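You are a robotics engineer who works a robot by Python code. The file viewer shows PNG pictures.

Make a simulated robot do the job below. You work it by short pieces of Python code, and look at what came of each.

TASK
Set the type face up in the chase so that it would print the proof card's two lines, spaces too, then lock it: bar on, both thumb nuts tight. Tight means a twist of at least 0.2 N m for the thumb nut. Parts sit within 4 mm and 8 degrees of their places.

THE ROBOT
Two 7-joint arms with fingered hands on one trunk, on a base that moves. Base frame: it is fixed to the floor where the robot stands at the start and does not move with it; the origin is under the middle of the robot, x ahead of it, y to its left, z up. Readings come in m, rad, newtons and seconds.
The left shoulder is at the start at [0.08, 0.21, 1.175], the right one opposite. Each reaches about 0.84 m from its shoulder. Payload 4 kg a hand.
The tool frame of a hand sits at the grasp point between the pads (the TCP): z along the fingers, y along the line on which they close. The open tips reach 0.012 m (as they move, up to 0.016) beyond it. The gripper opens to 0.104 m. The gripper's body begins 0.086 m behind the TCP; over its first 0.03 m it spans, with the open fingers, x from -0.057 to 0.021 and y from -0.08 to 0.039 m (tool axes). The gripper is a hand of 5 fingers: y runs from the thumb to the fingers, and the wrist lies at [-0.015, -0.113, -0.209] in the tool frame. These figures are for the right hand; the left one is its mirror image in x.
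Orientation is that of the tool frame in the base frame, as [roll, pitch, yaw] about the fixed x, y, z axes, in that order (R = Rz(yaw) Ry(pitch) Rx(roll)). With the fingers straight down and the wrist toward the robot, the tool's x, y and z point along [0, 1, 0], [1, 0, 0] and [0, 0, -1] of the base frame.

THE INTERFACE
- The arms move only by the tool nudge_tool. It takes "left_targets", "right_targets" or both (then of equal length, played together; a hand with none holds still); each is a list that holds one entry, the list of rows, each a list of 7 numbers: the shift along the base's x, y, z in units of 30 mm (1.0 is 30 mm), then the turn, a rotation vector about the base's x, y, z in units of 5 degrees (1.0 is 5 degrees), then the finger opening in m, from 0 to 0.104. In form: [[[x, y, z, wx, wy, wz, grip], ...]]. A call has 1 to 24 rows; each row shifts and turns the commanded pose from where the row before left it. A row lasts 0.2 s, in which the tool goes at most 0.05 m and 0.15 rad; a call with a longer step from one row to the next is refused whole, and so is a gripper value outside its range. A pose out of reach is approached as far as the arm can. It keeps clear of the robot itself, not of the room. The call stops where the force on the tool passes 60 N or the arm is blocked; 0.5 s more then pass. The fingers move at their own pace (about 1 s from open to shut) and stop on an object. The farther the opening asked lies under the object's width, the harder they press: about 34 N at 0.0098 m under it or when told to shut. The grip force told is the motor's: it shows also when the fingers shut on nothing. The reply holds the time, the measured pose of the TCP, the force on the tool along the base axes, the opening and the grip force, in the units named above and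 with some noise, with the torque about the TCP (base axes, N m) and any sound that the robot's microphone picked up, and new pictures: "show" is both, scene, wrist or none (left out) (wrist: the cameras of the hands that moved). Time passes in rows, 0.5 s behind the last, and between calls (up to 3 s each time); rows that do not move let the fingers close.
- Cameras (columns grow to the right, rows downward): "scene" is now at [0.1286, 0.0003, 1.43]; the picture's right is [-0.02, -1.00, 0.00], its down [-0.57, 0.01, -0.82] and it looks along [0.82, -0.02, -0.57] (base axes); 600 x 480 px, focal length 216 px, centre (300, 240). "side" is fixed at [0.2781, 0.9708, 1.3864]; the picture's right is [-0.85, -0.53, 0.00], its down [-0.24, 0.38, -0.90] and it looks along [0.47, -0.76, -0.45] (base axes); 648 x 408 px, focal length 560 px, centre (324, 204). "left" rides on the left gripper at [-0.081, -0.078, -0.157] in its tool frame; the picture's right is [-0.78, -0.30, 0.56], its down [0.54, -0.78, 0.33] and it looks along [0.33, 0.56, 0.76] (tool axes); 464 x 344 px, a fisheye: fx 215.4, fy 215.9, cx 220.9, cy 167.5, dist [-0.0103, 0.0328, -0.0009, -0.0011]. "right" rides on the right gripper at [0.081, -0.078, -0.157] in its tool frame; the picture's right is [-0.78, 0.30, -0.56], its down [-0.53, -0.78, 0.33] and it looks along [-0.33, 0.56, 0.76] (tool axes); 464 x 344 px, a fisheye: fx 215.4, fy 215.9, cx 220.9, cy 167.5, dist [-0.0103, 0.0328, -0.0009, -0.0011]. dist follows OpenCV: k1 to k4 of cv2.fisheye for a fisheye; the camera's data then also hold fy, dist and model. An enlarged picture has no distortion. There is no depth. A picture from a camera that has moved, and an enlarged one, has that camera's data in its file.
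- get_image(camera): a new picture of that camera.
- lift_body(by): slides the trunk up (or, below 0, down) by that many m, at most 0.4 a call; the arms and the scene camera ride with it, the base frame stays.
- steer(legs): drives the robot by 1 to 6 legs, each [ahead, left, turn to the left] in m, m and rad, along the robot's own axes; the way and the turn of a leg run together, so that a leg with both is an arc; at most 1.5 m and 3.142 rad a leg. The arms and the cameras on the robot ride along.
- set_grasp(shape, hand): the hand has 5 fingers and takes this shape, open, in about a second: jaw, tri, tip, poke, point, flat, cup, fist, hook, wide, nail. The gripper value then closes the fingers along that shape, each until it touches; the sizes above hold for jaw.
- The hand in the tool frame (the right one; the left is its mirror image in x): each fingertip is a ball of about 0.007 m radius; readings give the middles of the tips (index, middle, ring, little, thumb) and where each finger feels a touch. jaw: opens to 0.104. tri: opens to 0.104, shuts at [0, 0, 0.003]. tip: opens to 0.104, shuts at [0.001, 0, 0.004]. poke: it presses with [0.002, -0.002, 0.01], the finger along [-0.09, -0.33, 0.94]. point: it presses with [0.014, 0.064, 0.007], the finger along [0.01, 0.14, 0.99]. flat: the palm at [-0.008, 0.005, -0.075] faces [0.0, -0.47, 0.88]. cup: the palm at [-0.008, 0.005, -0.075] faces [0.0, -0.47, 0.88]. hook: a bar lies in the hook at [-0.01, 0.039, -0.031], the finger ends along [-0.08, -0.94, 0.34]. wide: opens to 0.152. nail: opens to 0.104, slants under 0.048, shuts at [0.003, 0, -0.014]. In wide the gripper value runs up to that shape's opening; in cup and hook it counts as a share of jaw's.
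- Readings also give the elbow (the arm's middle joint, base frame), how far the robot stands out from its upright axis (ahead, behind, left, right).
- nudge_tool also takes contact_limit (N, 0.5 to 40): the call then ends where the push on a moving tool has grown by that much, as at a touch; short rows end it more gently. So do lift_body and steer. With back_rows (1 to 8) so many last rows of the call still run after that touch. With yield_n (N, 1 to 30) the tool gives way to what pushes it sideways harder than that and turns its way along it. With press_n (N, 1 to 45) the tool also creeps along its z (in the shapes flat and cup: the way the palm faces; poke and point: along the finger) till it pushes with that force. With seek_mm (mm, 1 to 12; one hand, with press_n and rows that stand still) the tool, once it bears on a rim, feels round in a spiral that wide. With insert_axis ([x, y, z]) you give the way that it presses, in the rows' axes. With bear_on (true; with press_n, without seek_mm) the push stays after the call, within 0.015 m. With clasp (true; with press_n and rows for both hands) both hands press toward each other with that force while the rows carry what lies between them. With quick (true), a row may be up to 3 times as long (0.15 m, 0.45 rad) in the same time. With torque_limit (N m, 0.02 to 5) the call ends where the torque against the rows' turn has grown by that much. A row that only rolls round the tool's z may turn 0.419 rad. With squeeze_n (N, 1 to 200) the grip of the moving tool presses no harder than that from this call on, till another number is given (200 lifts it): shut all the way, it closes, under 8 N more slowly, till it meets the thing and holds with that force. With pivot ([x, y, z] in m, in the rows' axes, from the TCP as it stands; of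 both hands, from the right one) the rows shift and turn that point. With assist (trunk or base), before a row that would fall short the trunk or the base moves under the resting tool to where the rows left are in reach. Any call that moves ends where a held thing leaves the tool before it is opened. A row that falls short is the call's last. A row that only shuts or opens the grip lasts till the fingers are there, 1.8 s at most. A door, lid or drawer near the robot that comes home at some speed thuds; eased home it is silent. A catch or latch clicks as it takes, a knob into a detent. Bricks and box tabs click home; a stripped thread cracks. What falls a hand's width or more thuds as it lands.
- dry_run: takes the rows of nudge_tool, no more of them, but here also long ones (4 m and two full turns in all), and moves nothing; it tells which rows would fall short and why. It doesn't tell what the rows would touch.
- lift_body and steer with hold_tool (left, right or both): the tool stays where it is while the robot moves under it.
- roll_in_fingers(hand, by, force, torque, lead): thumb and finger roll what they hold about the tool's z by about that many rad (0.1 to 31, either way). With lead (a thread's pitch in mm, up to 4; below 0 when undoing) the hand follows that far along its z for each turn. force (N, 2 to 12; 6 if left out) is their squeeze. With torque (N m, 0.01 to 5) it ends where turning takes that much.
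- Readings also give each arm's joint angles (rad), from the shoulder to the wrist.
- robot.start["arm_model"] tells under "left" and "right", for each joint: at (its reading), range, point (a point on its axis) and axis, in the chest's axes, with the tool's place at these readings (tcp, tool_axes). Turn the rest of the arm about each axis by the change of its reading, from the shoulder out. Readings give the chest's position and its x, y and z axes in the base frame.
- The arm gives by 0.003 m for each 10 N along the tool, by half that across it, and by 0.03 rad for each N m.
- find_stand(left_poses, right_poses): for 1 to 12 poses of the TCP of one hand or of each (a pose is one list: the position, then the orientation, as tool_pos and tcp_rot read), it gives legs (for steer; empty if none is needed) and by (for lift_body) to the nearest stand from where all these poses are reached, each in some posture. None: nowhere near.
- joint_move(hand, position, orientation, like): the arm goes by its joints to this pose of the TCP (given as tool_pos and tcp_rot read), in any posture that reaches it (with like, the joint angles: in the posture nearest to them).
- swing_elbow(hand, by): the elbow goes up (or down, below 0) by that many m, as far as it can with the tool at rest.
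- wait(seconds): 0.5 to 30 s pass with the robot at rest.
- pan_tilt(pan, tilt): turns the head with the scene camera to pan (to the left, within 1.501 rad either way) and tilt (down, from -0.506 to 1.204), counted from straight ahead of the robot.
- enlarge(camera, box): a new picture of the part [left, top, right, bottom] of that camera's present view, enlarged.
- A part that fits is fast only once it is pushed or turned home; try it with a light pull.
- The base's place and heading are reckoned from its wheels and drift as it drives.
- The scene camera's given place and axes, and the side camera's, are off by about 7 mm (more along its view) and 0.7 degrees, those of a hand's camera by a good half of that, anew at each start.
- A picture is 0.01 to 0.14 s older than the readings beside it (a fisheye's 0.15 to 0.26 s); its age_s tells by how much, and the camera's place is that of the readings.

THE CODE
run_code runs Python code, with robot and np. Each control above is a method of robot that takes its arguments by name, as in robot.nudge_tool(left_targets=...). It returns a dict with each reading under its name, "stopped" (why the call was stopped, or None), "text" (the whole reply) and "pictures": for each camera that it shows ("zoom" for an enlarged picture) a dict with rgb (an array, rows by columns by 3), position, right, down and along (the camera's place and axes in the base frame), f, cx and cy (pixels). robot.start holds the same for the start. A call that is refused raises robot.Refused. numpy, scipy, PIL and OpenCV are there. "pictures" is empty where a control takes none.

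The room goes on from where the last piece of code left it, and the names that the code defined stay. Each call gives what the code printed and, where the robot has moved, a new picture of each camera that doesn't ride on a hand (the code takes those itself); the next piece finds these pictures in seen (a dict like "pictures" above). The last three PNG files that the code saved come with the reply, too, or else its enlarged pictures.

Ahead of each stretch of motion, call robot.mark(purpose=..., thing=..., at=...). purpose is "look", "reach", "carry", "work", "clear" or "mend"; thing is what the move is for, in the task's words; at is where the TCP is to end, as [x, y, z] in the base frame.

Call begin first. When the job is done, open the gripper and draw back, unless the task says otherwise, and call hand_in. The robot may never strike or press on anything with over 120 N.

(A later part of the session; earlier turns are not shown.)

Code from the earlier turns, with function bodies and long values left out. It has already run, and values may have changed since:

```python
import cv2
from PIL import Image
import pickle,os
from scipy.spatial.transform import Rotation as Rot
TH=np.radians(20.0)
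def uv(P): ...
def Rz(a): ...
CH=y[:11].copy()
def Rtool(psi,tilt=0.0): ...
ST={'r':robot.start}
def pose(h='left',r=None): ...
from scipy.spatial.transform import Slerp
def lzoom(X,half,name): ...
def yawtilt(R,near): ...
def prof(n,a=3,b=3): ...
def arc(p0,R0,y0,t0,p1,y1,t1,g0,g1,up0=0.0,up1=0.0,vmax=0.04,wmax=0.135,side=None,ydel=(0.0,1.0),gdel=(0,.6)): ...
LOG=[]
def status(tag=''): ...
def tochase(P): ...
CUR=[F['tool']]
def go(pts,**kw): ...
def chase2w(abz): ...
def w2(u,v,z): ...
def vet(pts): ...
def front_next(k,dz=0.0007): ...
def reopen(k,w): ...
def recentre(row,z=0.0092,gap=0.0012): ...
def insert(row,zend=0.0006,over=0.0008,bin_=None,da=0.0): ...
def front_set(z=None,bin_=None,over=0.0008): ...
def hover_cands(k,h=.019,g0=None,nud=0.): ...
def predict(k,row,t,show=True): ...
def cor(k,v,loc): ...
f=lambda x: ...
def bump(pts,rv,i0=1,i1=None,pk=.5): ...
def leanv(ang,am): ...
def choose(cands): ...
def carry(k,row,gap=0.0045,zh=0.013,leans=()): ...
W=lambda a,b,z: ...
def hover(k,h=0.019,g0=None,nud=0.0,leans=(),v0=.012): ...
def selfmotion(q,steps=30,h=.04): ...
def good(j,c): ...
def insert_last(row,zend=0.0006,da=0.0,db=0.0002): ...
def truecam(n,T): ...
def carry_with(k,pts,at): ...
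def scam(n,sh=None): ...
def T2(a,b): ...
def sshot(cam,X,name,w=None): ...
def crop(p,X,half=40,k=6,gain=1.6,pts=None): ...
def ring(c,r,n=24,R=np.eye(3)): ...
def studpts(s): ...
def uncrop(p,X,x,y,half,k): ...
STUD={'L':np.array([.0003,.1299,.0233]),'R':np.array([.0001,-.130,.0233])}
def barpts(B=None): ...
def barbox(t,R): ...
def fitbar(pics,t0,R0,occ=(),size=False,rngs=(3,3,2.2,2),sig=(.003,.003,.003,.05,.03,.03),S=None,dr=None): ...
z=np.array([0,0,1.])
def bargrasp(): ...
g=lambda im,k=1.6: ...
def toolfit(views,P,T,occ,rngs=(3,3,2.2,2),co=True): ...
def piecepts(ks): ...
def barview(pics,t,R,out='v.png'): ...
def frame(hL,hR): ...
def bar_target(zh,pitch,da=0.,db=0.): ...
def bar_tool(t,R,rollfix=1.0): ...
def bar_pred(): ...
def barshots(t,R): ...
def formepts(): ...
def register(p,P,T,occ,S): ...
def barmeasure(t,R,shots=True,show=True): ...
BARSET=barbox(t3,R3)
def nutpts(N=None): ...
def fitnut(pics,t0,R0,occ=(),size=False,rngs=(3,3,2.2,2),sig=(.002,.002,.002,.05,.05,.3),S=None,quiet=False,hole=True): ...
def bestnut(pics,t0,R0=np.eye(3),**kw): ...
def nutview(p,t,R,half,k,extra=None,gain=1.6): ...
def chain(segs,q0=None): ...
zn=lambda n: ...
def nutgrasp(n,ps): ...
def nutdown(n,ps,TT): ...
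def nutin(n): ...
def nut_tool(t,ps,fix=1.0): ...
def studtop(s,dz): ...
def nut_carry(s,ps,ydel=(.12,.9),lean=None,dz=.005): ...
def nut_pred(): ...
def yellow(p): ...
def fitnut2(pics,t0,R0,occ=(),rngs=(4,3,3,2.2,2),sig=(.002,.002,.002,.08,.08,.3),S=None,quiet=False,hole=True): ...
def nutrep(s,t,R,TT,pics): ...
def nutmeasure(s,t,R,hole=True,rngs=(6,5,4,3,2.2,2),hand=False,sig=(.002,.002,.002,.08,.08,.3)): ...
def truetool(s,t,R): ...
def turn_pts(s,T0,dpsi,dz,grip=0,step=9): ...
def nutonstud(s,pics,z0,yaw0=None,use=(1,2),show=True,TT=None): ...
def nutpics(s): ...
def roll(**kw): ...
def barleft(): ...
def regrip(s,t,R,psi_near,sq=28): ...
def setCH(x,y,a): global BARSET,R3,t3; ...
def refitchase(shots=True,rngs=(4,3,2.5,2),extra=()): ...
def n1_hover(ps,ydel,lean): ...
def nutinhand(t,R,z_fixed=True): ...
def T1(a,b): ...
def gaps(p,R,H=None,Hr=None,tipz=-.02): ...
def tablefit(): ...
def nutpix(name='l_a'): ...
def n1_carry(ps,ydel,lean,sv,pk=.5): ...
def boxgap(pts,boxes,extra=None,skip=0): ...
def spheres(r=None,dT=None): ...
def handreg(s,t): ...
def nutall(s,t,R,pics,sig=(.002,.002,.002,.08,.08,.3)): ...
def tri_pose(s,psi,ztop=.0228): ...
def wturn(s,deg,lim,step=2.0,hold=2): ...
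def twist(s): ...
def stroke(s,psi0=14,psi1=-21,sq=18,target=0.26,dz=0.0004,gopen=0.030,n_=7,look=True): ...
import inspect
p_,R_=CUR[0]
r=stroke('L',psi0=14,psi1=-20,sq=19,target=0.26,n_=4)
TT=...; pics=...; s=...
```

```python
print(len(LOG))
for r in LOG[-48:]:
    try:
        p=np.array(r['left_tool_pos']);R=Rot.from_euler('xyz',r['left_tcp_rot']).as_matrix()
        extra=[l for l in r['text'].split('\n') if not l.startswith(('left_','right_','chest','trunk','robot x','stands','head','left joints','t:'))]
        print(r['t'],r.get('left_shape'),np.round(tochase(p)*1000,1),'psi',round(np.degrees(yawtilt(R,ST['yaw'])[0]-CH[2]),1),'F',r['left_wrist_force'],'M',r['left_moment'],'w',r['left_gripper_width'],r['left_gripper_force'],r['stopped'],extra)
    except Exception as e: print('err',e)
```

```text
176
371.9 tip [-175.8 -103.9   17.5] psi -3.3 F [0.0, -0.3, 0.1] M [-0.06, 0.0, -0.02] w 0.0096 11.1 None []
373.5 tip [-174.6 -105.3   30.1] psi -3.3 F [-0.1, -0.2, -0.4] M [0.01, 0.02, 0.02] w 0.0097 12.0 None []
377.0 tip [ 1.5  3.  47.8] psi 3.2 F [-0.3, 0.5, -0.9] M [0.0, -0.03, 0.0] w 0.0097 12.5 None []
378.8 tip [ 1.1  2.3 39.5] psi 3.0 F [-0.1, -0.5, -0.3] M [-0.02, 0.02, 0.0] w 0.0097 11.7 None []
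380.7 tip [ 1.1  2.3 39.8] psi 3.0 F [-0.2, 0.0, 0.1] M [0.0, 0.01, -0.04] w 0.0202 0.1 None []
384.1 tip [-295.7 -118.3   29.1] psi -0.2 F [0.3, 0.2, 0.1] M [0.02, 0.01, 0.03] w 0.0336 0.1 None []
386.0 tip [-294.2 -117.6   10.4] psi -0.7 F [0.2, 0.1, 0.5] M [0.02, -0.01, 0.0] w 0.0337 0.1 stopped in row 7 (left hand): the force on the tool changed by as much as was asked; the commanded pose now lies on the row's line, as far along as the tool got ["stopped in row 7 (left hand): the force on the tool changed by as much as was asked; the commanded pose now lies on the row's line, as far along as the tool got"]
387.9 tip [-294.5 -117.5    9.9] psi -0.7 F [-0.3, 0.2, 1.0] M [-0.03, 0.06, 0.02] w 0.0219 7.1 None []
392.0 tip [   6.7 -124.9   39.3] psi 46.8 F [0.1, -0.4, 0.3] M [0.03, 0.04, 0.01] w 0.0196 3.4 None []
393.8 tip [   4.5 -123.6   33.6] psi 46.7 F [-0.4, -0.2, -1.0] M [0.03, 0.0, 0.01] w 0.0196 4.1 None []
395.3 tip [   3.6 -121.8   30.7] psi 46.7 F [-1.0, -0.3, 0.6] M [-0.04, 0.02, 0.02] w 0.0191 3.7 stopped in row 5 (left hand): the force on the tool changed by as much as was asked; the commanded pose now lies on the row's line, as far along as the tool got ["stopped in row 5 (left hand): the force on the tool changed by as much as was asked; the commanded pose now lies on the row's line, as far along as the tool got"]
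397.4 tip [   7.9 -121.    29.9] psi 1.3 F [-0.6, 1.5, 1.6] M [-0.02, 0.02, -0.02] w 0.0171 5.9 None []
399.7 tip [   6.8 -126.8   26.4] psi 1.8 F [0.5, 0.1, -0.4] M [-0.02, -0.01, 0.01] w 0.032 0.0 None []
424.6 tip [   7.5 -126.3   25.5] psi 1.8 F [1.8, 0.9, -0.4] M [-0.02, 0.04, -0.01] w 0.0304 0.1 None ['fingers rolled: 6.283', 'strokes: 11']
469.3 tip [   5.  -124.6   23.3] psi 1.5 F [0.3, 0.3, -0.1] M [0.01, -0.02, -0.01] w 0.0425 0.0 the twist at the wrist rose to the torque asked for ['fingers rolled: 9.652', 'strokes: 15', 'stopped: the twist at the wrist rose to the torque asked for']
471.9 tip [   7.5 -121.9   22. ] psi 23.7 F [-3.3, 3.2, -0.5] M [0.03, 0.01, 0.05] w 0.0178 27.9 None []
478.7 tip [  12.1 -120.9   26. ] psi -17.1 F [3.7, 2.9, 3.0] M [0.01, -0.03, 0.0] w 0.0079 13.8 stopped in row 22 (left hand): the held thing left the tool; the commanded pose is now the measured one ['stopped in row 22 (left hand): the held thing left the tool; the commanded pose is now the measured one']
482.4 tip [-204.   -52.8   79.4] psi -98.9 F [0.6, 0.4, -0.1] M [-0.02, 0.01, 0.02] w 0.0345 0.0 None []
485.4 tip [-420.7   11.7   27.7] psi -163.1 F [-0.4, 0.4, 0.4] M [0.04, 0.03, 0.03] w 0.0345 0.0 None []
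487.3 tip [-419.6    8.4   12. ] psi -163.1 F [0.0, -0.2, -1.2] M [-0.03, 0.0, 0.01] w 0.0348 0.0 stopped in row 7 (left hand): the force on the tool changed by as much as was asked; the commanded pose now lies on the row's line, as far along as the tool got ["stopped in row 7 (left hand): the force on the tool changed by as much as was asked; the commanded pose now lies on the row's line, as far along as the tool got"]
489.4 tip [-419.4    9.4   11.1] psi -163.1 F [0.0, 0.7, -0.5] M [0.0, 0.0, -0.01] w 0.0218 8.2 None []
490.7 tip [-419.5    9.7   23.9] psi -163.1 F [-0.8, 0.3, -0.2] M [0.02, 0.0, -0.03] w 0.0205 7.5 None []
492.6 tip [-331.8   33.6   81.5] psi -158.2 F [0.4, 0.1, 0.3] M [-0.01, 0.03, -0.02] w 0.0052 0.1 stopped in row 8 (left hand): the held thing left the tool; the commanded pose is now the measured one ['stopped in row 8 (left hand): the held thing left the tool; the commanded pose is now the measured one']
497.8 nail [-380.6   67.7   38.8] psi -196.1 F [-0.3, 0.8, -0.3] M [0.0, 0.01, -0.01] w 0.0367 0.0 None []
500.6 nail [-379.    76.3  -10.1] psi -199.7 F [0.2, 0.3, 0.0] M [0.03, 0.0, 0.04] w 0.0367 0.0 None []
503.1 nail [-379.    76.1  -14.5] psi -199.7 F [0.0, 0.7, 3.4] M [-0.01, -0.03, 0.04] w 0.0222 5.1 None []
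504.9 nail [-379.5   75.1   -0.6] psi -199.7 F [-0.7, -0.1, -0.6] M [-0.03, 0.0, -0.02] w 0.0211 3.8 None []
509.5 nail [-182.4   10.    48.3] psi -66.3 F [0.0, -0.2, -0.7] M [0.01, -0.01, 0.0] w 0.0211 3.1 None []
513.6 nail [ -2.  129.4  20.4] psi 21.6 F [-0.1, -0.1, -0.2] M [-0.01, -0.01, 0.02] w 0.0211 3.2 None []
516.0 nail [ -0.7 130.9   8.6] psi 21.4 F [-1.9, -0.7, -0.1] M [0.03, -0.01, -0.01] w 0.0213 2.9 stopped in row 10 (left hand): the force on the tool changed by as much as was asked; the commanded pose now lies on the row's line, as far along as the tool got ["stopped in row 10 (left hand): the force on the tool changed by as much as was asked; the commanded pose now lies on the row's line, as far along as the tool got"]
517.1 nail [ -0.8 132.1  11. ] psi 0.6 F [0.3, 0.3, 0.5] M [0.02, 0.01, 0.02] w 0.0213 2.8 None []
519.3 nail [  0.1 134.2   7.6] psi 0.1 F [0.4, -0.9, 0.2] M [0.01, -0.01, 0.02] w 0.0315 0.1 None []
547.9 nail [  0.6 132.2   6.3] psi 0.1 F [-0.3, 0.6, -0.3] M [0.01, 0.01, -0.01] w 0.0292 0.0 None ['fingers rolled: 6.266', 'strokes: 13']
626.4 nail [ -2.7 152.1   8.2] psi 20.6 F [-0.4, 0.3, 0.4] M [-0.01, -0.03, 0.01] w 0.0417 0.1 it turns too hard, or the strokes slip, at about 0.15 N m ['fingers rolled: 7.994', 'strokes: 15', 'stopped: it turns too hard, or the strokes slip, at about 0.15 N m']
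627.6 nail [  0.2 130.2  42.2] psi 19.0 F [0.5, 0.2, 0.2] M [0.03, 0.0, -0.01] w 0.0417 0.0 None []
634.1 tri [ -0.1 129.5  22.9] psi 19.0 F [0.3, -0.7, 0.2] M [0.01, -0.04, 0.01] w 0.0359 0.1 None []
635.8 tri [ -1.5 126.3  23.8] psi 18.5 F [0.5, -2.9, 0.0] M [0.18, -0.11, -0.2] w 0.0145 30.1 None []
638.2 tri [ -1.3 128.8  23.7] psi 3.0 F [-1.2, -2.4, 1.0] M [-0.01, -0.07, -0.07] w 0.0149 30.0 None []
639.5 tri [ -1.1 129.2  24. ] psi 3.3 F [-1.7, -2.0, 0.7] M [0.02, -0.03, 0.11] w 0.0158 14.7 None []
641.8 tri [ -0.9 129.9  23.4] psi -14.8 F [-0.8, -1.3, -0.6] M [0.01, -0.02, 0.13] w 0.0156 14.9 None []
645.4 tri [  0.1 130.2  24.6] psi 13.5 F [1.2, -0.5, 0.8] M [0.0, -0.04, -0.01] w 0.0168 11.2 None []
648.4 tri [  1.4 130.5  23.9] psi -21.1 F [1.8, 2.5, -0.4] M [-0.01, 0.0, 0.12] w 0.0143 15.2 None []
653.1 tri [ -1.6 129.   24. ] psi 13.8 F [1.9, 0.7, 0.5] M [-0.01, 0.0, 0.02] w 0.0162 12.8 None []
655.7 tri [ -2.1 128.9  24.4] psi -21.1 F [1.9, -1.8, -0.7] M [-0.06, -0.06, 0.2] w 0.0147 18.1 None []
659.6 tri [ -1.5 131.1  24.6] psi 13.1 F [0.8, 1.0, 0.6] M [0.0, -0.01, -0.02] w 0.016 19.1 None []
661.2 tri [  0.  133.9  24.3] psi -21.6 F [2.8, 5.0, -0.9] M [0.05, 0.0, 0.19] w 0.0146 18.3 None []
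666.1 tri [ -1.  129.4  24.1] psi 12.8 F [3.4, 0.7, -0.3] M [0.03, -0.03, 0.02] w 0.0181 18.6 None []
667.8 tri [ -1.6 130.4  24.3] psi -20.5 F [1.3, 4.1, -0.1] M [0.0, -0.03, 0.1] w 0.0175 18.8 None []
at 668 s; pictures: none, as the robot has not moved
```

```python
for tl in(3,-3):print(tl,np.round(Rtool(CH[2],np.radians(tl))@np.array([0,-.016,.002])*1000,2))
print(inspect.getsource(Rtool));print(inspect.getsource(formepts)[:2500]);print(BARSET)
for r in LOG[-11:]:print(r['t'],r['left_moment'],np.array(r['left_fingertips'])[[0,1,4]].tolist(),r.get('left_touch'))
```

```text
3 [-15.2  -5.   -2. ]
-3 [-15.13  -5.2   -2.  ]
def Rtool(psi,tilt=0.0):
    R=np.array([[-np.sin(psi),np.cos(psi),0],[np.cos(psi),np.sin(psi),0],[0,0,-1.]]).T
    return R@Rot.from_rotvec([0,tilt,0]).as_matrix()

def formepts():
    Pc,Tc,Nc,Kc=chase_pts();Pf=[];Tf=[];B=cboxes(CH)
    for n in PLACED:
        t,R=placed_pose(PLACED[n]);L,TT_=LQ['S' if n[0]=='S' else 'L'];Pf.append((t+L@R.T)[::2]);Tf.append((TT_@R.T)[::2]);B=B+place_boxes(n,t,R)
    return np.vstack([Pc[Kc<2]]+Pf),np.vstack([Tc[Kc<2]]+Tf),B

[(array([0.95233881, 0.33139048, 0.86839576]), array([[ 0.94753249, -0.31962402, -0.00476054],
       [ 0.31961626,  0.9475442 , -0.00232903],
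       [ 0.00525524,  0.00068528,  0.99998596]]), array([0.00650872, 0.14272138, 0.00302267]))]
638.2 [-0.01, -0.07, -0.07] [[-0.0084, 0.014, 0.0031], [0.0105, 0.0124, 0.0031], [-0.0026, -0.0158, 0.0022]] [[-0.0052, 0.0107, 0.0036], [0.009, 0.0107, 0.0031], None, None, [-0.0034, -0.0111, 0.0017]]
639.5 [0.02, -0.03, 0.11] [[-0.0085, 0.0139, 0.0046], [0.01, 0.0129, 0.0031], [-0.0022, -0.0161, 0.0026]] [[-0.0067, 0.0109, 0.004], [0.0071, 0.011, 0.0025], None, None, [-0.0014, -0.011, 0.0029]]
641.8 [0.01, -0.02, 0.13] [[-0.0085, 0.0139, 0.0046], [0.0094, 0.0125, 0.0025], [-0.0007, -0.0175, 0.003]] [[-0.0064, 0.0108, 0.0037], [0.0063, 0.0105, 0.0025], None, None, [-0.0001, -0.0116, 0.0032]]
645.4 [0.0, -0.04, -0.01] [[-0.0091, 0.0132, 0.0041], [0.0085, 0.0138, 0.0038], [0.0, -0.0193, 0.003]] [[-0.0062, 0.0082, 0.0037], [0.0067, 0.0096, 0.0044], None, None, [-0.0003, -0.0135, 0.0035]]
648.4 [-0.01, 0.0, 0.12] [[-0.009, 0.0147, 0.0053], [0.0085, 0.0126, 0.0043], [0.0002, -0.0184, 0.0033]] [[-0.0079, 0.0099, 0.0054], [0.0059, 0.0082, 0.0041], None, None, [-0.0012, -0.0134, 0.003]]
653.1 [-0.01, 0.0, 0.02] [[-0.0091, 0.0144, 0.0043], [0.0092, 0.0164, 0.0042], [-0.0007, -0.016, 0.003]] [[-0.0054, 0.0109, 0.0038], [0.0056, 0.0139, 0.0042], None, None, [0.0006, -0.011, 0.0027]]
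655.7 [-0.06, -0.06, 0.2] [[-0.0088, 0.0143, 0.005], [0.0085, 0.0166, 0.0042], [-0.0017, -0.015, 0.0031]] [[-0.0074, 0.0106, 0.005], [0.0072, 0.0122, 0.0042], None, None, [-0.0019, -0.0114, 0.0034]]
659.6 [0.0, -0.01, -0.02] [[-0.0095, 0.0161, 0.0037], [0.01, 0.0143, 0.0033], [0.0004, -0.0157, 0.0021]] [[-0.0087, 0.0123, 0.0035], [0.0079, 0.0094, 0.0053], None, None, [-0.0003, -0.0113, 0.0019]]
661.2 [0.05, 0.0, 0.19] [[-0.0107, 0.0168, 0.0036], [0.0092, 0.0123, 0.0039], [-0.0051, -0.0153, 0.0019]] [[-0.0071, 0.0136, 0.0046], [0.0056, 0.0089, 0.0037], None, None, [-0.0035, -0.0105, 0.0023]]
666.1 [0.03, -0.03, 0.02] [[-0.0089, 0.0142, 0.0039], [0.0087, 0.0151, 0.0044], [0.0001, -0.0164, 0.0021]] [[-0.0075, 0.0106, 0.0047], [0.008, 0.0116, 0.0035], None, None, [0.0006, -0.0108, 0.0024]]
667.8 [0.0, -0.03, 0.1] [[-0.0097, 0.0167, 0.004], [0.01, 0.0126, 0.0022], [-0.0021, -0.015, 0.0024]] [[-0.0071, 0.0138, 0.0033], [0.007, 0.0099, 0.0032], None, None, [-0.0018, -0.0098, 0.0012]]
at 668 s; pictures: none, as the robot has not moved
```

```python
TILTX=3.0
def tri_pose(s,psi,ztop=.0228):
    R0=Rtool(CH[2]+np.radians(psi),0)
    R1=min([R0@Rot.from_rotvec([np.radians(k*TILTX),0,0]).as_matrix() for k in(1,-1)],key=lambda R:(R@np.array([0,-.016,.002]))[2])
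    return chase2w([*STUD[s][:2],ztop])-R1@np.array([0.0002,0.0010,0.0008]),R1
p1,R1=tri_pose('L',14)
for dz in(-.0004,):
    print([np.round(tochase(p1+z*dz+R1@np.array(q))*1000,1) for q in([-.009,.0145,.0042],[.009,.0145,.004],[0,-.016,.0024])])
print(np.round(tochase(TT[0])*1000,1), np.round(tochase(CUR[0][0])*1000,1), np.round(tochase(pose()[0])*1000,1))
p_,R_=CUR[0];CUR[0]=(p_+Rz(CH[2])@np.array([-.0003,.0003,0]),R_)
r=stroke('L',psi0=14,psi1=-21,sq=24,target=0.27,n_=5,dz=-0.0004)
if r is not None:
    print(r['stopped'])
    s='L';pics=nutpics(s);t,R,TT,pics=nutall(s,chase2w([*STUD[s][:2],.0228]),Rz(TH),pics,sig=(.001,.001,.0005,.01,.01,.3))
```

```text
[array([ 15.8, 124.3,  19.7]), array([ 11.4, 141.7,  19.9]), array([-16. , 125.6,  19.9])]
[ -0.6 132.5  24. ] [ -0.6 129.7  24. ] [ -1.6 130.4  24.3]
t 671.5 psi 13.1 tool [ -0.9 128.4  24.1] F [0.34 0.14 0.01] M [-0.02, 0.01, -0.02] about stud -0.019 w 0.0141 23.8 
  touch [[-0.0054, 0.0104, 0.0048], [0.0069, 0.0131, 0.003], None, None, [0.0013, -0.0116, 0.0029]] 
  tips [[-0.0077, 0.015, 0.0045], [0.0082, 0.0167, 0.0041], [0.0001, -0.0145, 0.0026]] []
  reg [([0.35, 0.46], 307), ([0.01, 0.04], 845)]
  tool fit rms 0.81 [315, 396] d [-0.8  0.5 -1.4] [-0.06 -0.    0.06] true-aim [-1.1 -1.8  0.3] [-0.07 -0.14 -0.98]
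  nut fit rms 0.57 [13, 20, 13, 18, 19, 12, 3] d [ 0.05 -0.01  0.02] [ 0.7  0.2 -1.9]
  nut bottom-stud [-0.22  0.09 -9.41] bottom z 13.89 lean a,b [ 0.4 -2.1] yaw 29.9 in tool [1.  2.7 0.7]
STOPPED stopped in row 5 (left hand): the torque grew by the amount asked; the commanded pose is now the measured one
t 673.8 psi -20.7 tool [ -2.3 129.7  24.7] F [1.1 0.  0.7] M [0.0, 0.01, 0.32] about stud 0.321 w 0.014 24.1 
  touch [[-0.0081, 0.0111, 0.0039], [0.0072, 0.0122, 0.0028], None, None, [-0.0018, -0.0102, 0.0025]] 
  tips [[-0.0087, 0.0158, 0.0042], [0.0086, 0.0147, 0.0032], [-0.0047, -0.0147, 0.003]] ['stopped in row 5 (left hand): the torque grew by the amount asked; the commanded pose is now the measured one']
stopped in row 5 (left hand): the torque grew by the amount asked; the commanded pose is now the measured one
  reg [([0.19, 0.47], 344), ([0.16, 0.22], 860)]
  tool fit rms 0.82 [284, 371] d [-0.5 -0.6  0. ] [0.02 0.11 0.21] true-aim [-0.3 -0.  -0.9] [ 0.16 -0.12  0.07]
  nut fit rms 0.59 [14, 20, 9, 16, 20, 9, 10, 7, 5] d [-0.07 -0.07  0.09] [0.5 0.3 4. ]
  nut bottom-stud [-0.36  0.01 -9.45] bottom z 13.85 lean a,b [ 0.2 -1.5] yaw 20.6 in tool [0.8 2.5 1.1]
at 674 s; pictures: scene, side, v2.png, v.png
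```

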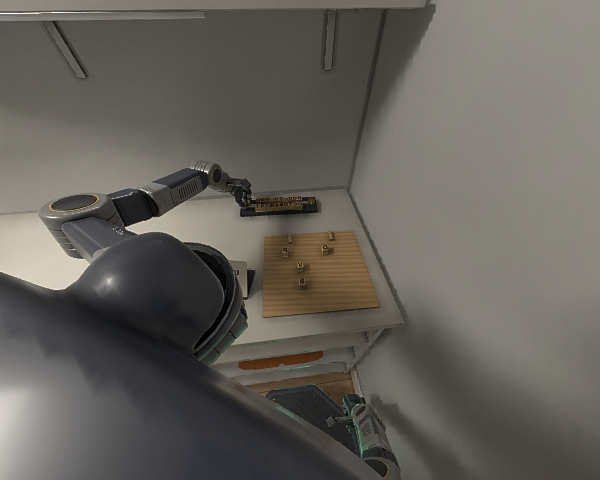

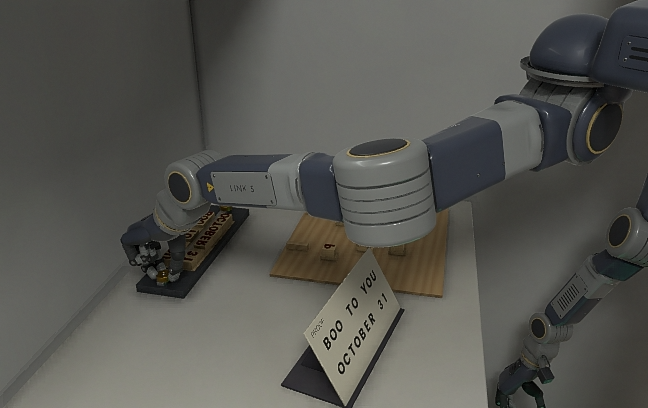

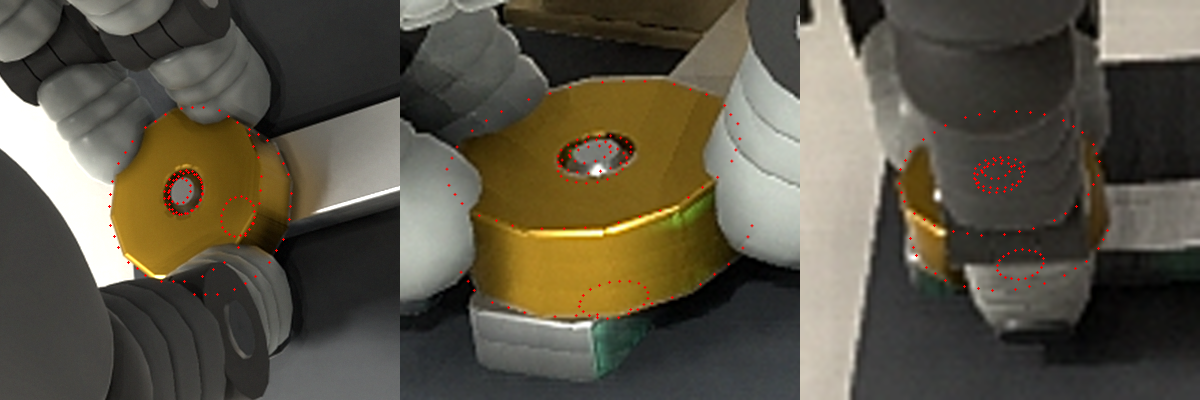

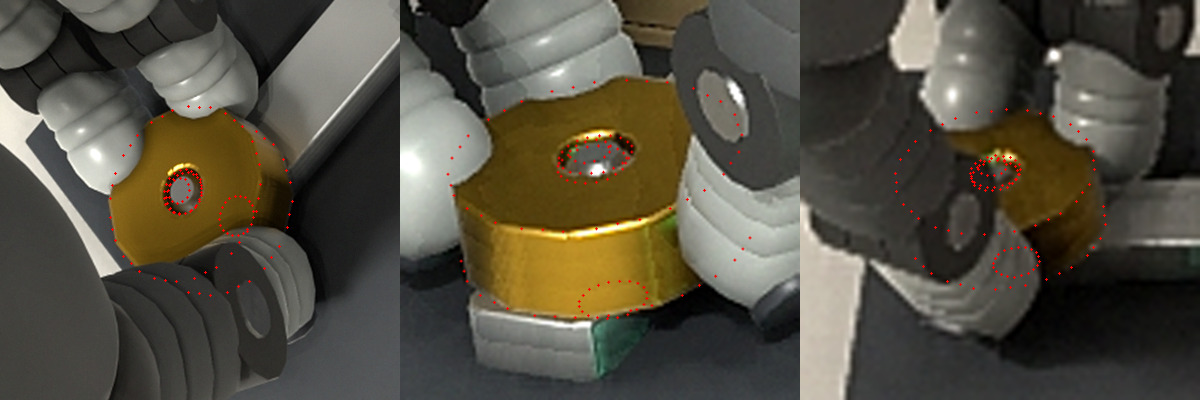

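```python
refitchase()
CUR[0]=TT
p0,R0=CUR[0];p1,R1=tri_pose('R',14);pa=p0+z*.012;pb=p1+z*.014
S_=Slerp([0,1],Rot.from_matrix([R0,R1]))
n=10;pts=[(p0,R0,.034),(p0+z*.004,R0,.034)]
c0=p0+z*.004;c1=c0+z*.045;c3=pb;c2=pb+z*.032
for a in prof(12):
    q=(1-a)**3*c0+3*a*(1-a)**2*c1+3*a*a*(1-a)*c2+a**3*c3
    pts.append((q,S_(np.clip((a-.1)/.8,0,1)).as_matrix(),.034))
print([np.round(tochase(q[0])*1000,1).tolist() for q in pts])
print(np.round([np.linalg.norm(b[0]-a[0]) for a,b in zip(pts,pts[1:])],3))
print(vet(pts))
p2,R2=tri_pose('R',-21);print(vet(pts+[(p1,R1,.034)]+[(*tri_pose('R',a),0.02) for a in(7,0,-7,-14,-21)]))
PT=pts
```

```text
chase rms 0.51 [404, 443, 980] moved [ 0. -0.] -0.04 total [-2.6 -3.3] -2.01
[[-2.8, 129.8, 23.8], [-2.8, 129.8, 27.8], [-2.8, 129.0, 32.2], [-2.7, 122.5, 39.9], [-2.6, 102.7, 49.2], [-2.4, 73.6, 55.8], [-2.1, 38.2, 59.9], [-1.8, -0.3, 61.6], [-1.5, -38.8, 60.9], [-1.3, -74.2, 58.1], [-1.1, -103.4, 53.1], [-0.9, -123.2, 46.3], [-0.9, -129.6, 40.7], [-0.9, -130.4, 37.5]]
[0.004 0.004 0.01  0.022 0.03  0.036 0.039 0.039 0.036 0.03  0.021 0.009 0.003]
(np.True_, 'phi 97..107 end 107 q6 0.65 ez 1.16 dq 0.27 mar 0.32 [0.179 0.043 0.031]')
(np.True_, 'phi 97..107 end 104 q6 0.65 ez 1.16 dq 0.27 mar 0.32 [0.179 0.043 0.031]')
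at 674 s; pictures: scene, side, v.png
```

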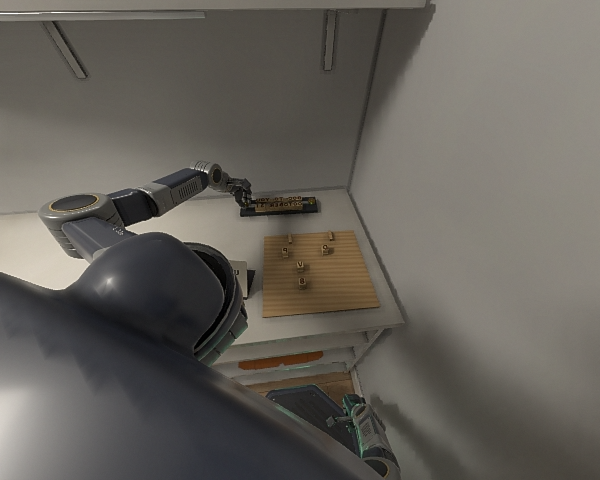

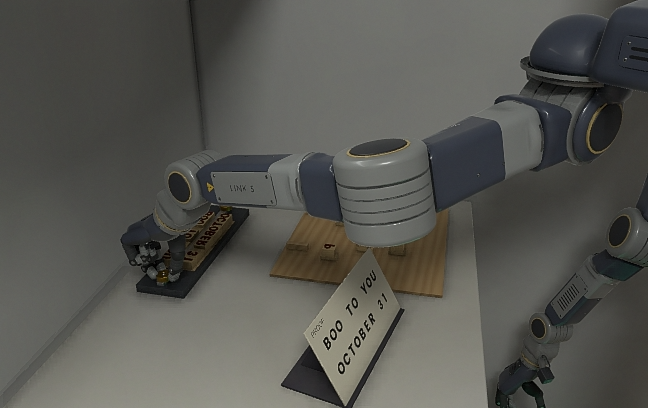

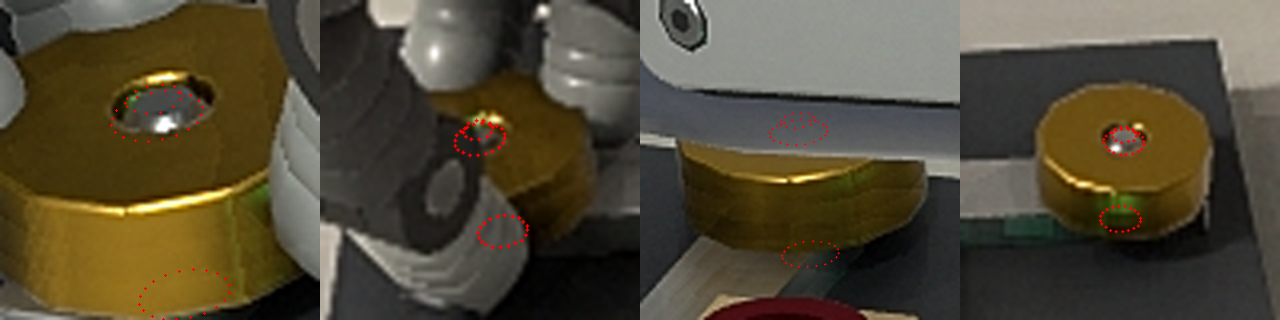

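```python
robot.mark(purpose='reach',thing='right thumb nut',at=p1.tolist())
r=go(PT);status();twist('R')
s='R';pics=nutpics(s);t,R,TT,pics=nutall(s,chase2w([*STUD[s][:2],.0228]),Rz(TH),pics,sig=(.001,.001,.0005,.01,.01,.3))
print(np.round(tochase(TT[0])*1000,1), np.round(tochase(CUR[0][0])*1000,1), np.round(tochase(pose()[0])*1000,1))
```

```text
t 677.8 pos [ 1.0032 -0.1447  0.8947] err mm [-0.2  0.4 -0.2] rot [ 0.02  0.07 -0.55] F [-0.6, -0.1, -0.5] w 0.0335 0.0 phi 108.0
t 677.8 psi 13.4 tool [  -0.9 -130.    37.3] F [-0.6 -0.1 -0.5] M [0.0, -0.05, 0.0] about stud -0.0 w 0.0335 0.0 
  touch None 
  tips [[-0.0089, 0.024, 0.0045], [0.0097, 0.0235, 0.0038], [-0.0004, -0.0247, 0.0026]] []
  reg [([0.76, 0.64], 364), ([0.1, 0.42], 924)]
  tool fit rms 0.42 [116, 25, 84] d [0.8 0.1 0.4] [ 0.   -0.01  0.03] true-aim [0.7 1.  0.9] [ 0.09 -0.06 -0.54]
  nut fit rms 0.59 [25, 20, 12, 35, 20, 12, 22, 7, 6] d [0.04 0.01 0.01] [-0.1  0.4  0.1]
  nut bottom-stud [-0.28  0.09 -9.47] bottom z 13.83 lean a,b [ 1.3 -0.5] yaw 16.0 in tool [-0.3 -1.  15.5]
[   0.2 -129.7   38.4] [  -0.9 -130.4   37.5] [  -0.9 -130.    37.3]
at 678 s; pictures: scene, side, v.png
```

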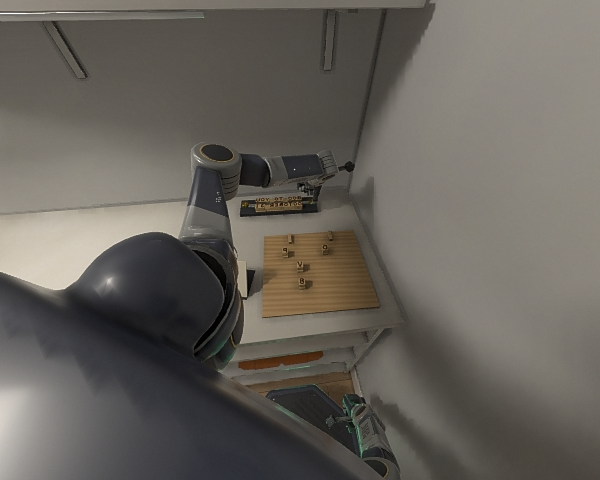

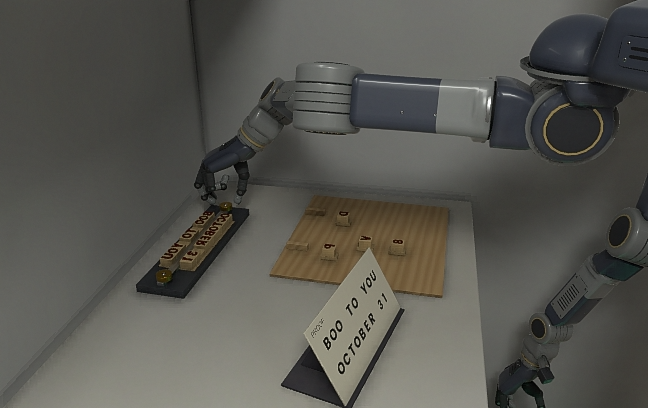

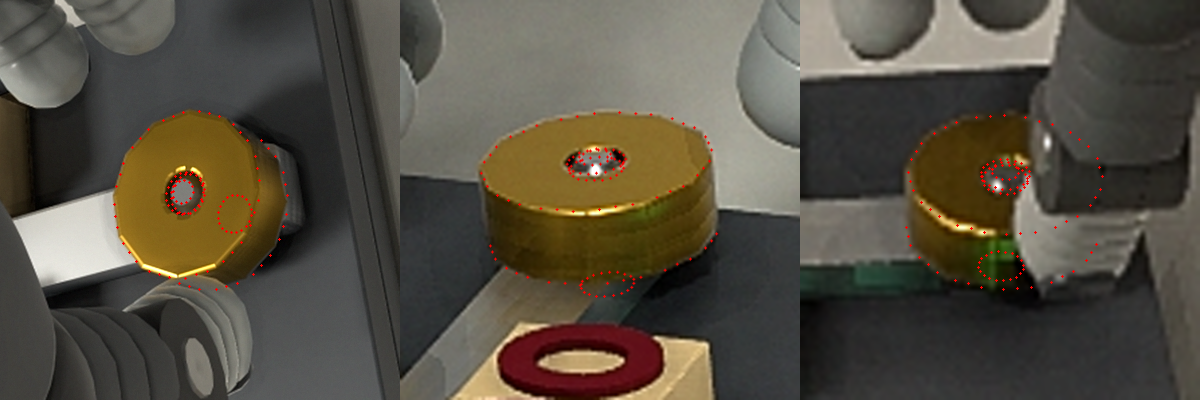

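```python
def tri_pose(s,psi,ztop=.0228):
    R0=Rtool(CH[2]+np.radians(psi),0)
    R1=min([R0@Rot.from_rotvec([np.radians(k*TILTX),0,0]).as_matrix() for k in(1,-1)],key=lambda R:(R@np.array([0,-.016,.002]))[2])
    return chase2w([*STUD[s][:2],ztop])-R1@np.array([0.0005,0.0019,0.0009]),R1
def stroke(s,psi0=14,psi1=-21,sq=24,target=0.27,dz=0.0,gopen=0.030,n_=5,look=True):
    p0,R0=CUR[0];p1,R1=tri_pose(s,psi0);p1=p1+z*dz;S_=Slerp([0,1],Rot.from_matrix([R0,R1]));n=max(int(np.linalg.norm(Rot.from_matrix(R1@R0.T).as_rotvec())/.135)+2,int(np.linalg.norm(p1-p0)/.004)+1)
    gr=ST['r']['left_gripper_force']>1
    pts=([(p0,R0,gopen)] if gr else [])+[(p0+(p1-p0)*a,S_(a).as_matrix(),gopen) for a in prof(n)]+[(p1,R1,gopen),(p1,R1,0.0)]
    ok,d=vet(pts)
    if not ok:print(d);return
    robot.mark(purpose='work' if gr else 'reach',thing=('left' if s=='L' else 'right')+' thumb nut',at=p1.tolist());r=go(pts,squeeze_n=sq);twist(s);tc=r.get('left_touch')
    if look:
        pics=nutpics(s);nutall(s,chase2w([*STUD[s][:2],.0228]),Rz(TH),pics,sig=(.001,.001,.0005,.01,.01,.3));os.replace('v.png','v2.png')
    if r['stopped'] or not tc or any(tc[i] is None or tc[i][2]>.007 for i in(0,1,4)):print('bad grip');return
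    return wturn(s,psi0-psi1,round(max(.05,target-r['left_moment'][2]),3),step=(psi0-psi1)/n_,hold=0)
CUR[0]=TT
r=stroke('R',gopen=0.034)
if r is not None:
    print(r['stopped'])
    s='R';pics=nutpics(s);t,R,TT,pics=nutall(s,chase2w([*STUD[s][:2],.0228]),Rz(TH),pics,sig=(.001,.001,.0005,.01,.01,.3))
```

```text
t 680.0 psi 13.9 tool [  -0.3 -133.3   22.4] F [0.31 0.23 0.37] M [0.02, 0.0, -0.01] about stud -0.009 w 0.0176 16.9 
  touch [[-0.0069, 0.0109, 0.0044], [0.0078, 0.0119, 0.0039], None, None, [0.0002, -0.0108, 0.0029]] 
  tips [[-0.0083, 0.0159, 0.0037], [0.0096, 0.0175, 0.0043], [-0.0007, -0.0161, 0.0028]] []
  reg [([0.81, 0.48], 370), ([0.09, 0.43], 909)]
  tool fit rms 0.52 [78, 23, 54] d [ 1.7  0.4 -0.2] [ 0.   -0.02  0.01] true-aim [ 0.9  0.  -0.7] [ 0.02  0.11 -0.04]
  nut fit rms 0.57 [18, 20, 12, 26, 20, 12, 13, 9, 9] d [ 0.   -0.01 -0.02] [0.1 0.5 2. ]
  nut bottom-stud [-0.23  0.37 -9.43] bottom z 13.87 lean a,b [ 1.5 -1.2] yaw 18.2 in tool [1.1 1.2 0.1]
STOPPED stopped in row 5 (left hand): the torque grew by the amount asked; the commanded pose is now the measured one
t 682.5 psi -20.1 tool [  -2.1 -131.    22.7] F [ 0.3 -2.8 -0.1] M [0.03, -0.02, 0.33] about stud 0.335 w 0.0147 23.7 
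  touch [[-0.0056, 0.0115, 0.0039], [0.0072, 0.0132, 0.0044], None, None, [-0.002, -0.0113, 0.0025]] 
  tips [[-0.0091, 0.0136, 0.0041], [0.0092, 0.0164, 0.0043], [-0.0052, -0.0144, 0.0023]] ['stopped in row 5 (left hand): the torque grew by the amount asked; the commanded pose is now the measured one']
stopped in row 5 (left hand): the torque grew by the amount asked; the commanded pose is now the measured one
  reg [([0.78, 0.52], 354), ([0.09, 0.37], 922)]
  tool fit rms 0.74 [240, 16, 383] d [ 0.4  0.4 -0.4] [-0.08 -0.07 -0.01] true-aim [-0.1 -0.3 -0.2] [ 0.06 -0.08 -0.02]
  nut fit rms 0.54 [7, 20, 10, 23, 19, 12, 6] d [ 0.   -0.01 -0.02] [0.4 0.1 1.1]
  nut bottom-stud [-0.03  0.36 -9.29] bottom z 14.01 lean a,b [-0.1 -1.3] yaw 14.1 in tool [ 2.2  1.8 -0.4]
at 682 s; pictures: scene, side, v2.png, v.png
```

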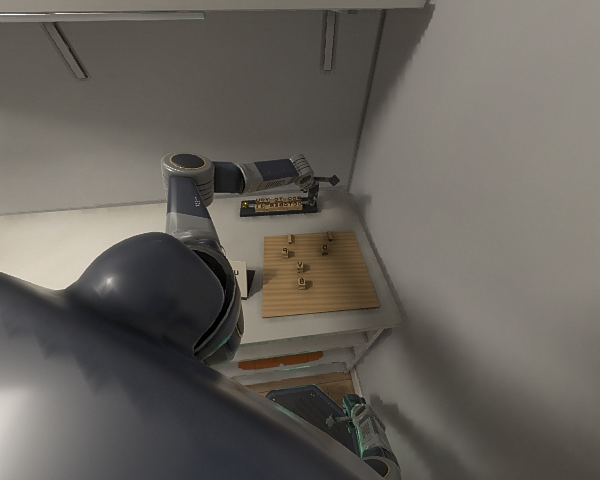

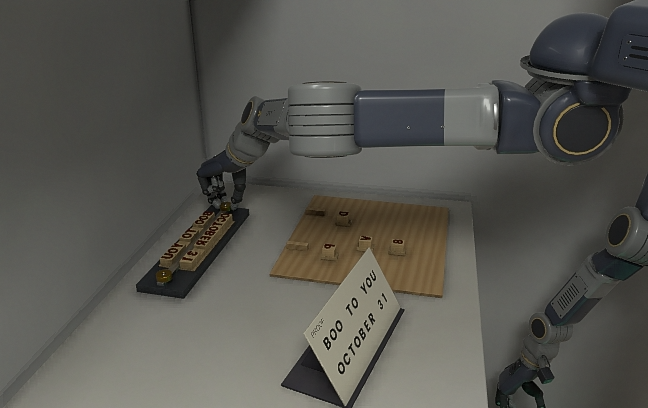

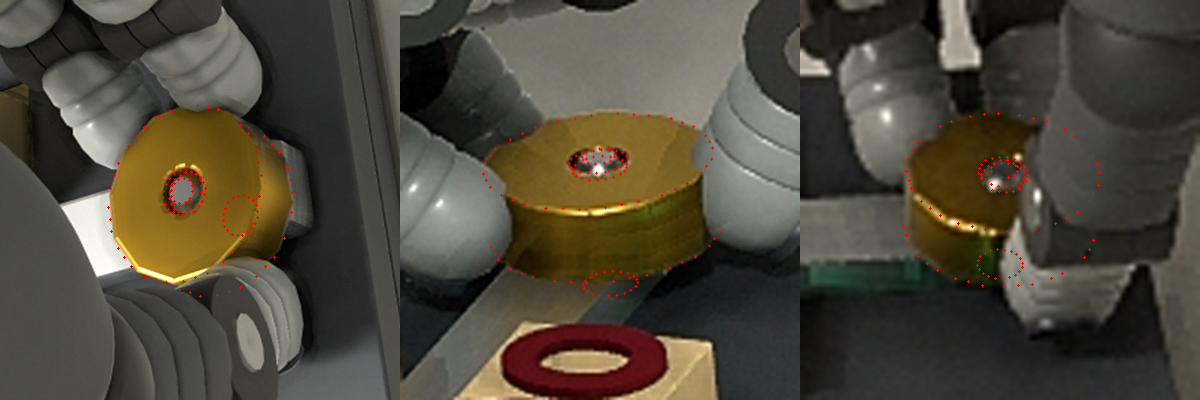

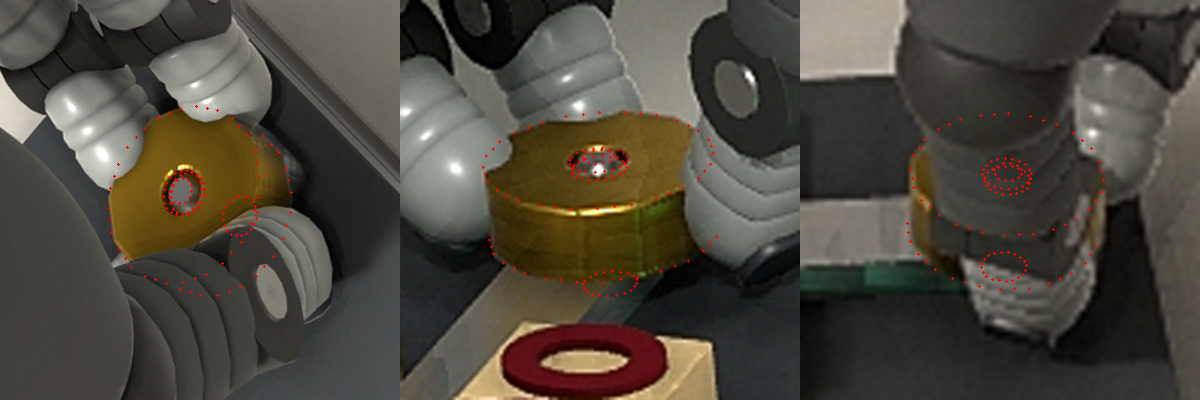

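```python
refitchase();os.remove('v.png')
tips=np.array(ST['r']['left_fingertips'])[[0,1,4]]
cb,Rb,hb=BARSET[0]
for nm,q in zip(('index','middle','thumb'),tips):
    w=TT[0]+TT[1]@q;loc=tochase(w);d=np.maximum(np.abs(loc-np.array([0,0,.0108]))-hb,0)
    print(nm,np.round(loc*1000,1),'centre to bar mm',round(np.linalg.norm(d)*1000,1))
X=chase2w([.006,-.141,.016])
lzoom(X,22,'l_chk');sshot('scene',X,'sc_chk');sshot('side',X,'sd_chk')
im=[crop(scam('sc_chk'),X,half=40,k=6,gain=1.6),crop(scam('sd_chk'),X,half=60,k=4,gain=1.6)]
Image.fromarray(np.hstack([cv2.resize(i,(480,480)) for i in im])).save('v.png')
```

```text
chase rms 0.46 [517, 488, 1008] moved [-0.1  0. ] 0.04 total [-2.8 -3.3] -1.97
index [   7.5 -144.6   19.1] centre to bar mm 5.7
middle [  16.5 -128.4   19.1] centre to bar mm 11.2
thumb [ -17.5 -131.3   19.5] centre to bar mm 12.3
at 682 s; pictures: l_chk.png, v.png
```

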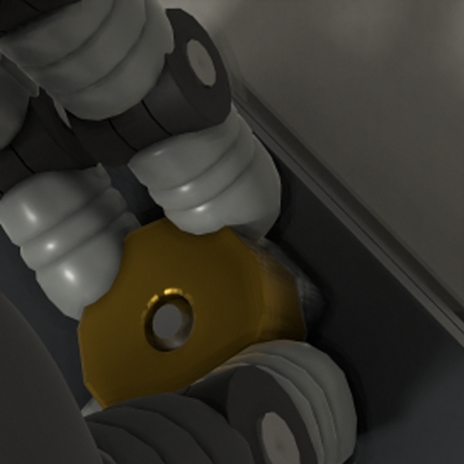

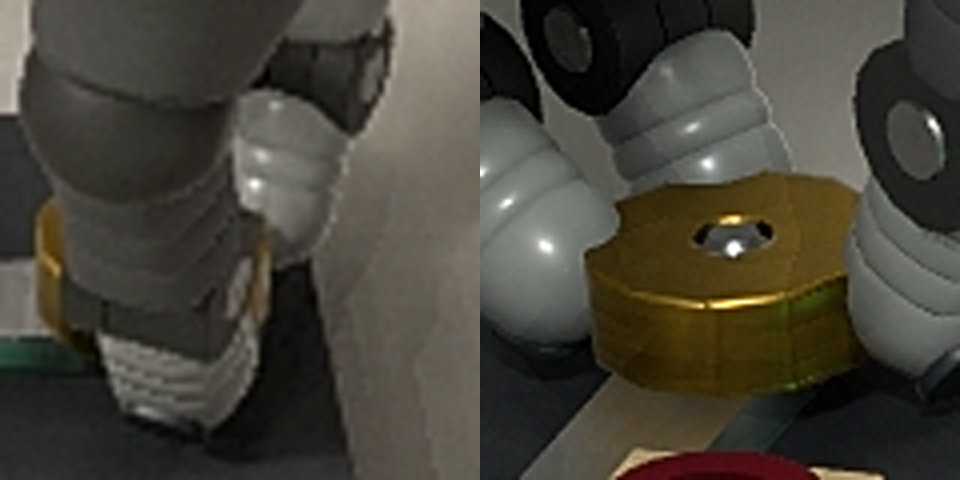

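```python
def tipgap(TT):
    out=[]
    for q in np.array(ST['r']['left_fingertips'])[[0,1,4]]:
        loc=tochase(TT[0]+TT[1]@q);out.append(round(np.linalg.norm(np.maximum(np.abs(loc-np.array([0,0,.0108]))-hb,0))*1000,1))
    print('  tip centres to bar mm',out)
p_,R_=TT;CUR[0]=(p_+Rz(CH[2])@np.array([0,.0003,0]),R_)
r=stroke('R',psi0=22,psi1=-12,dz=.0002,target=.27)
if r is not None:
    print(r['stopped'])
    s='R';pics=nutpics(s);t,R,TT,pics=nutall(s,chase2w([*STUD[s][:2],.0228]),Rz(TH),pics,sig=(.001,.001,.0005,.01,.01,.3));tipgap(TT)
```

```text
t 686.8 psi 21.7 tool [  -1.4 -131.2   24. ] F [0.87 0.51 0.09] M [0.02, 0.01, 0.02] about stud 0.021 w 0.015 23.9 
  touch [[-0.0053, 0.0113, 0.0041], [0.0052, 0.012, 0.0039], None, None, [0.0, -0.0115, 0.0029]] 
  tips [[-0.0094, 0.0153, 0.0036], [0.0078, 0.0147, 0.0039], [0.0005, -0.0169, 0.002]] []
  reg [([0.52, 0.39], 372), ([0.09, 0.35], 920)]
  tool fit rms 0.32 [22, 21] d [ 1.2  0.  -1.9] [-0.01  0.02 -0.04] true-aim [ 0.7  0.5 -0.5] [ 0.09  0.26 -0.43]
  nut fit rms 0.45 [14, 20, 14, 22, 20, 10, 9, 13, 7] d [ 0.02 -0.01  0.01] [0.3 0.2 0.2]
  nut bottom-stud [-0.07  0.51 -9.39] bottom z 13.91 lean a,b [ 0.5 -1.5] yaw 11.4 in tool [0.9 1.2 0.4]
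STOPPED stopped in row 5 (left hand): the torque grew by the amount asked; the commanded pose is now the measured one
t 688.9 psi -11.2 tool [  -1.  -130.8   24. ] F [ 1.9  0.8 -0.7] M [0.04, -0.04, 0.28] about stud 0.281 w 0.0147 24.2 
  touch [[-0.0079, 0.0112, 0.0045], [0.0065, 0.0094, 0.0034], None, None, [-0.0043, -0.0108, 0.0019]] 
  tips [[-0.0094, 0.0153, 0.0036], [0.0087, 0.0132, 0.0041], [-0.005, -0.0155, 0.002]] ['stopped in row 5 (left hand): the torque grew by the amount asked; the commanded pose is now the measured one']
stopped in row 5 (left hand): the torque grew by the amount asked; the commanded pose is now the measured one
  reg [([0.49, 0.4], 365), ([-0.03, 0.3], 928)]
  tool fit rms 0.72 [224, 19, 346] d [ 1.5 -0.  -0.9] [-0.1  -0.03  0.06] true-aim [ 0.1  1.  -0. ] [-0.2   0.04  0.13]
  nut fit rms 0.61 [12, 20, 10, 21, 19, 10, 7] d [-0.   -0.02  0.  ] [ 0.3  0.4 -0.2]
  nut bottom-stud [-0.11  0.31 -9.39] bottom z 13.91 lean a,b [ 0.6 -1.1] yaw 13.6 in tool [0.1 0.6 1.1]
  tip centres to bar mm [np.float64(9.7), np.float64(10.3), np.float64(12.5)]
at 689 s; pictures: scene, side, v2.png, v.png
```

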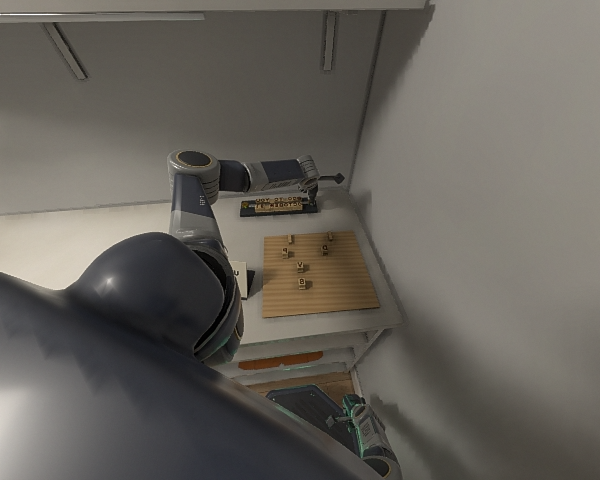

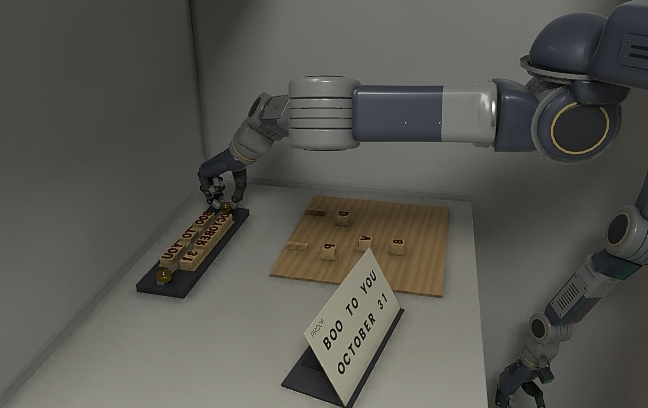

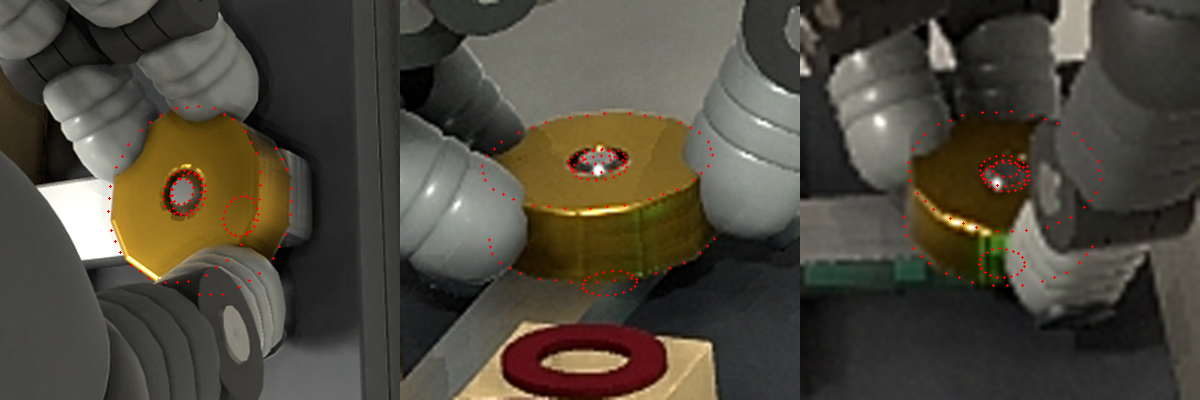

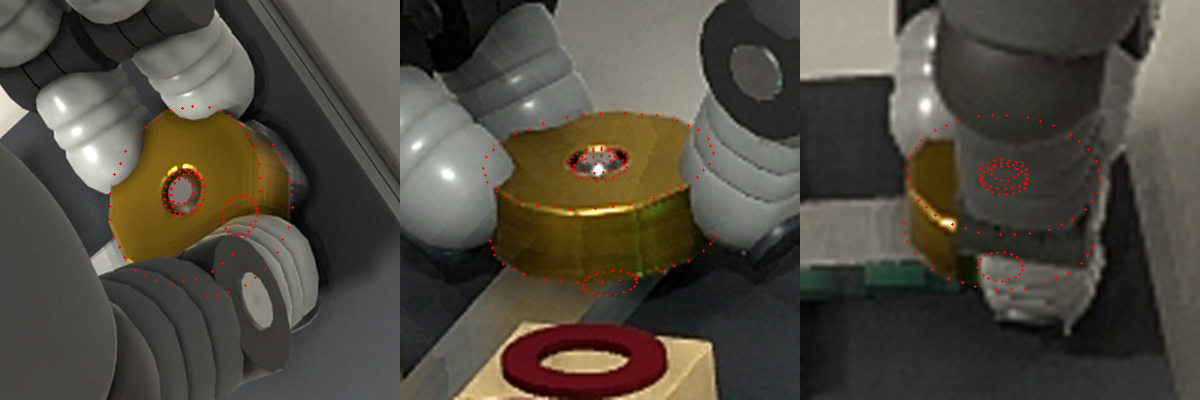

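```python
CUR[0]=TT
p0,R0=CUR[0];y0,t0=yawtilt(R0,ST['yaw'])
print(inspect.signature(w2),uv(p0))
for (u_,v_,z_) in((0.90,-0.08,1.02),(0.88,-0.06,1.03),(0.86,-0.08,1.03),(0.92,-0.06,1.02)):
    p1=np.r_[Rz(TH)[:2,:2]@[u_,v_],z_]
    pts=[(p0,R0,.036),(p0+z*.005,R0,.036)]+arc(p0+z*.005,R0,y0,t0,p1,y0,0,.036,.07,up0=.06,up1=0,gdel=(.3,.9))
    print((u_,v_,z_),uv(p1),len(pts),vet(pts))
```

```text
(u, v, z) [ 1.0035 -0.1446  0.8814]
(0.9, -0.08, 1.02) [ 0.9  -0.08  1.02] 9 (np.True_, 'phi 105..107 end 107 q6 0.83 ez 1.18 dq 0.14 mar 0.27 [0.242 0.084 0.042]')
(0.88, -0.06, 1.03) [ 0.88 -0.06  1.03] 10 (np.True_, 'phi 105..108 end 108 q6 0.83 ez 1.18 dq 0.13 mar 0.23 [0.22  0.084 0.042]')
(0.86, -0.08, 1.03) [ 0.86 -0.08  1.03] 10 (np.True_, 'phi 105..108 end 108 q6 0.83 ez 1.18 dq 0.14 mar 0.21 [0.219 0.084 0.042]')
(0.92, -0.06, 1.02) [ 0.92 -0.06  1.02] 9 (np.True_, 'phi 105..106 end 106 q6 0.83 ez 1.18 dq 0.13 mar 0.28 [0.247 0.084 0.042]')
at 689 s; pictures: scene, side
```

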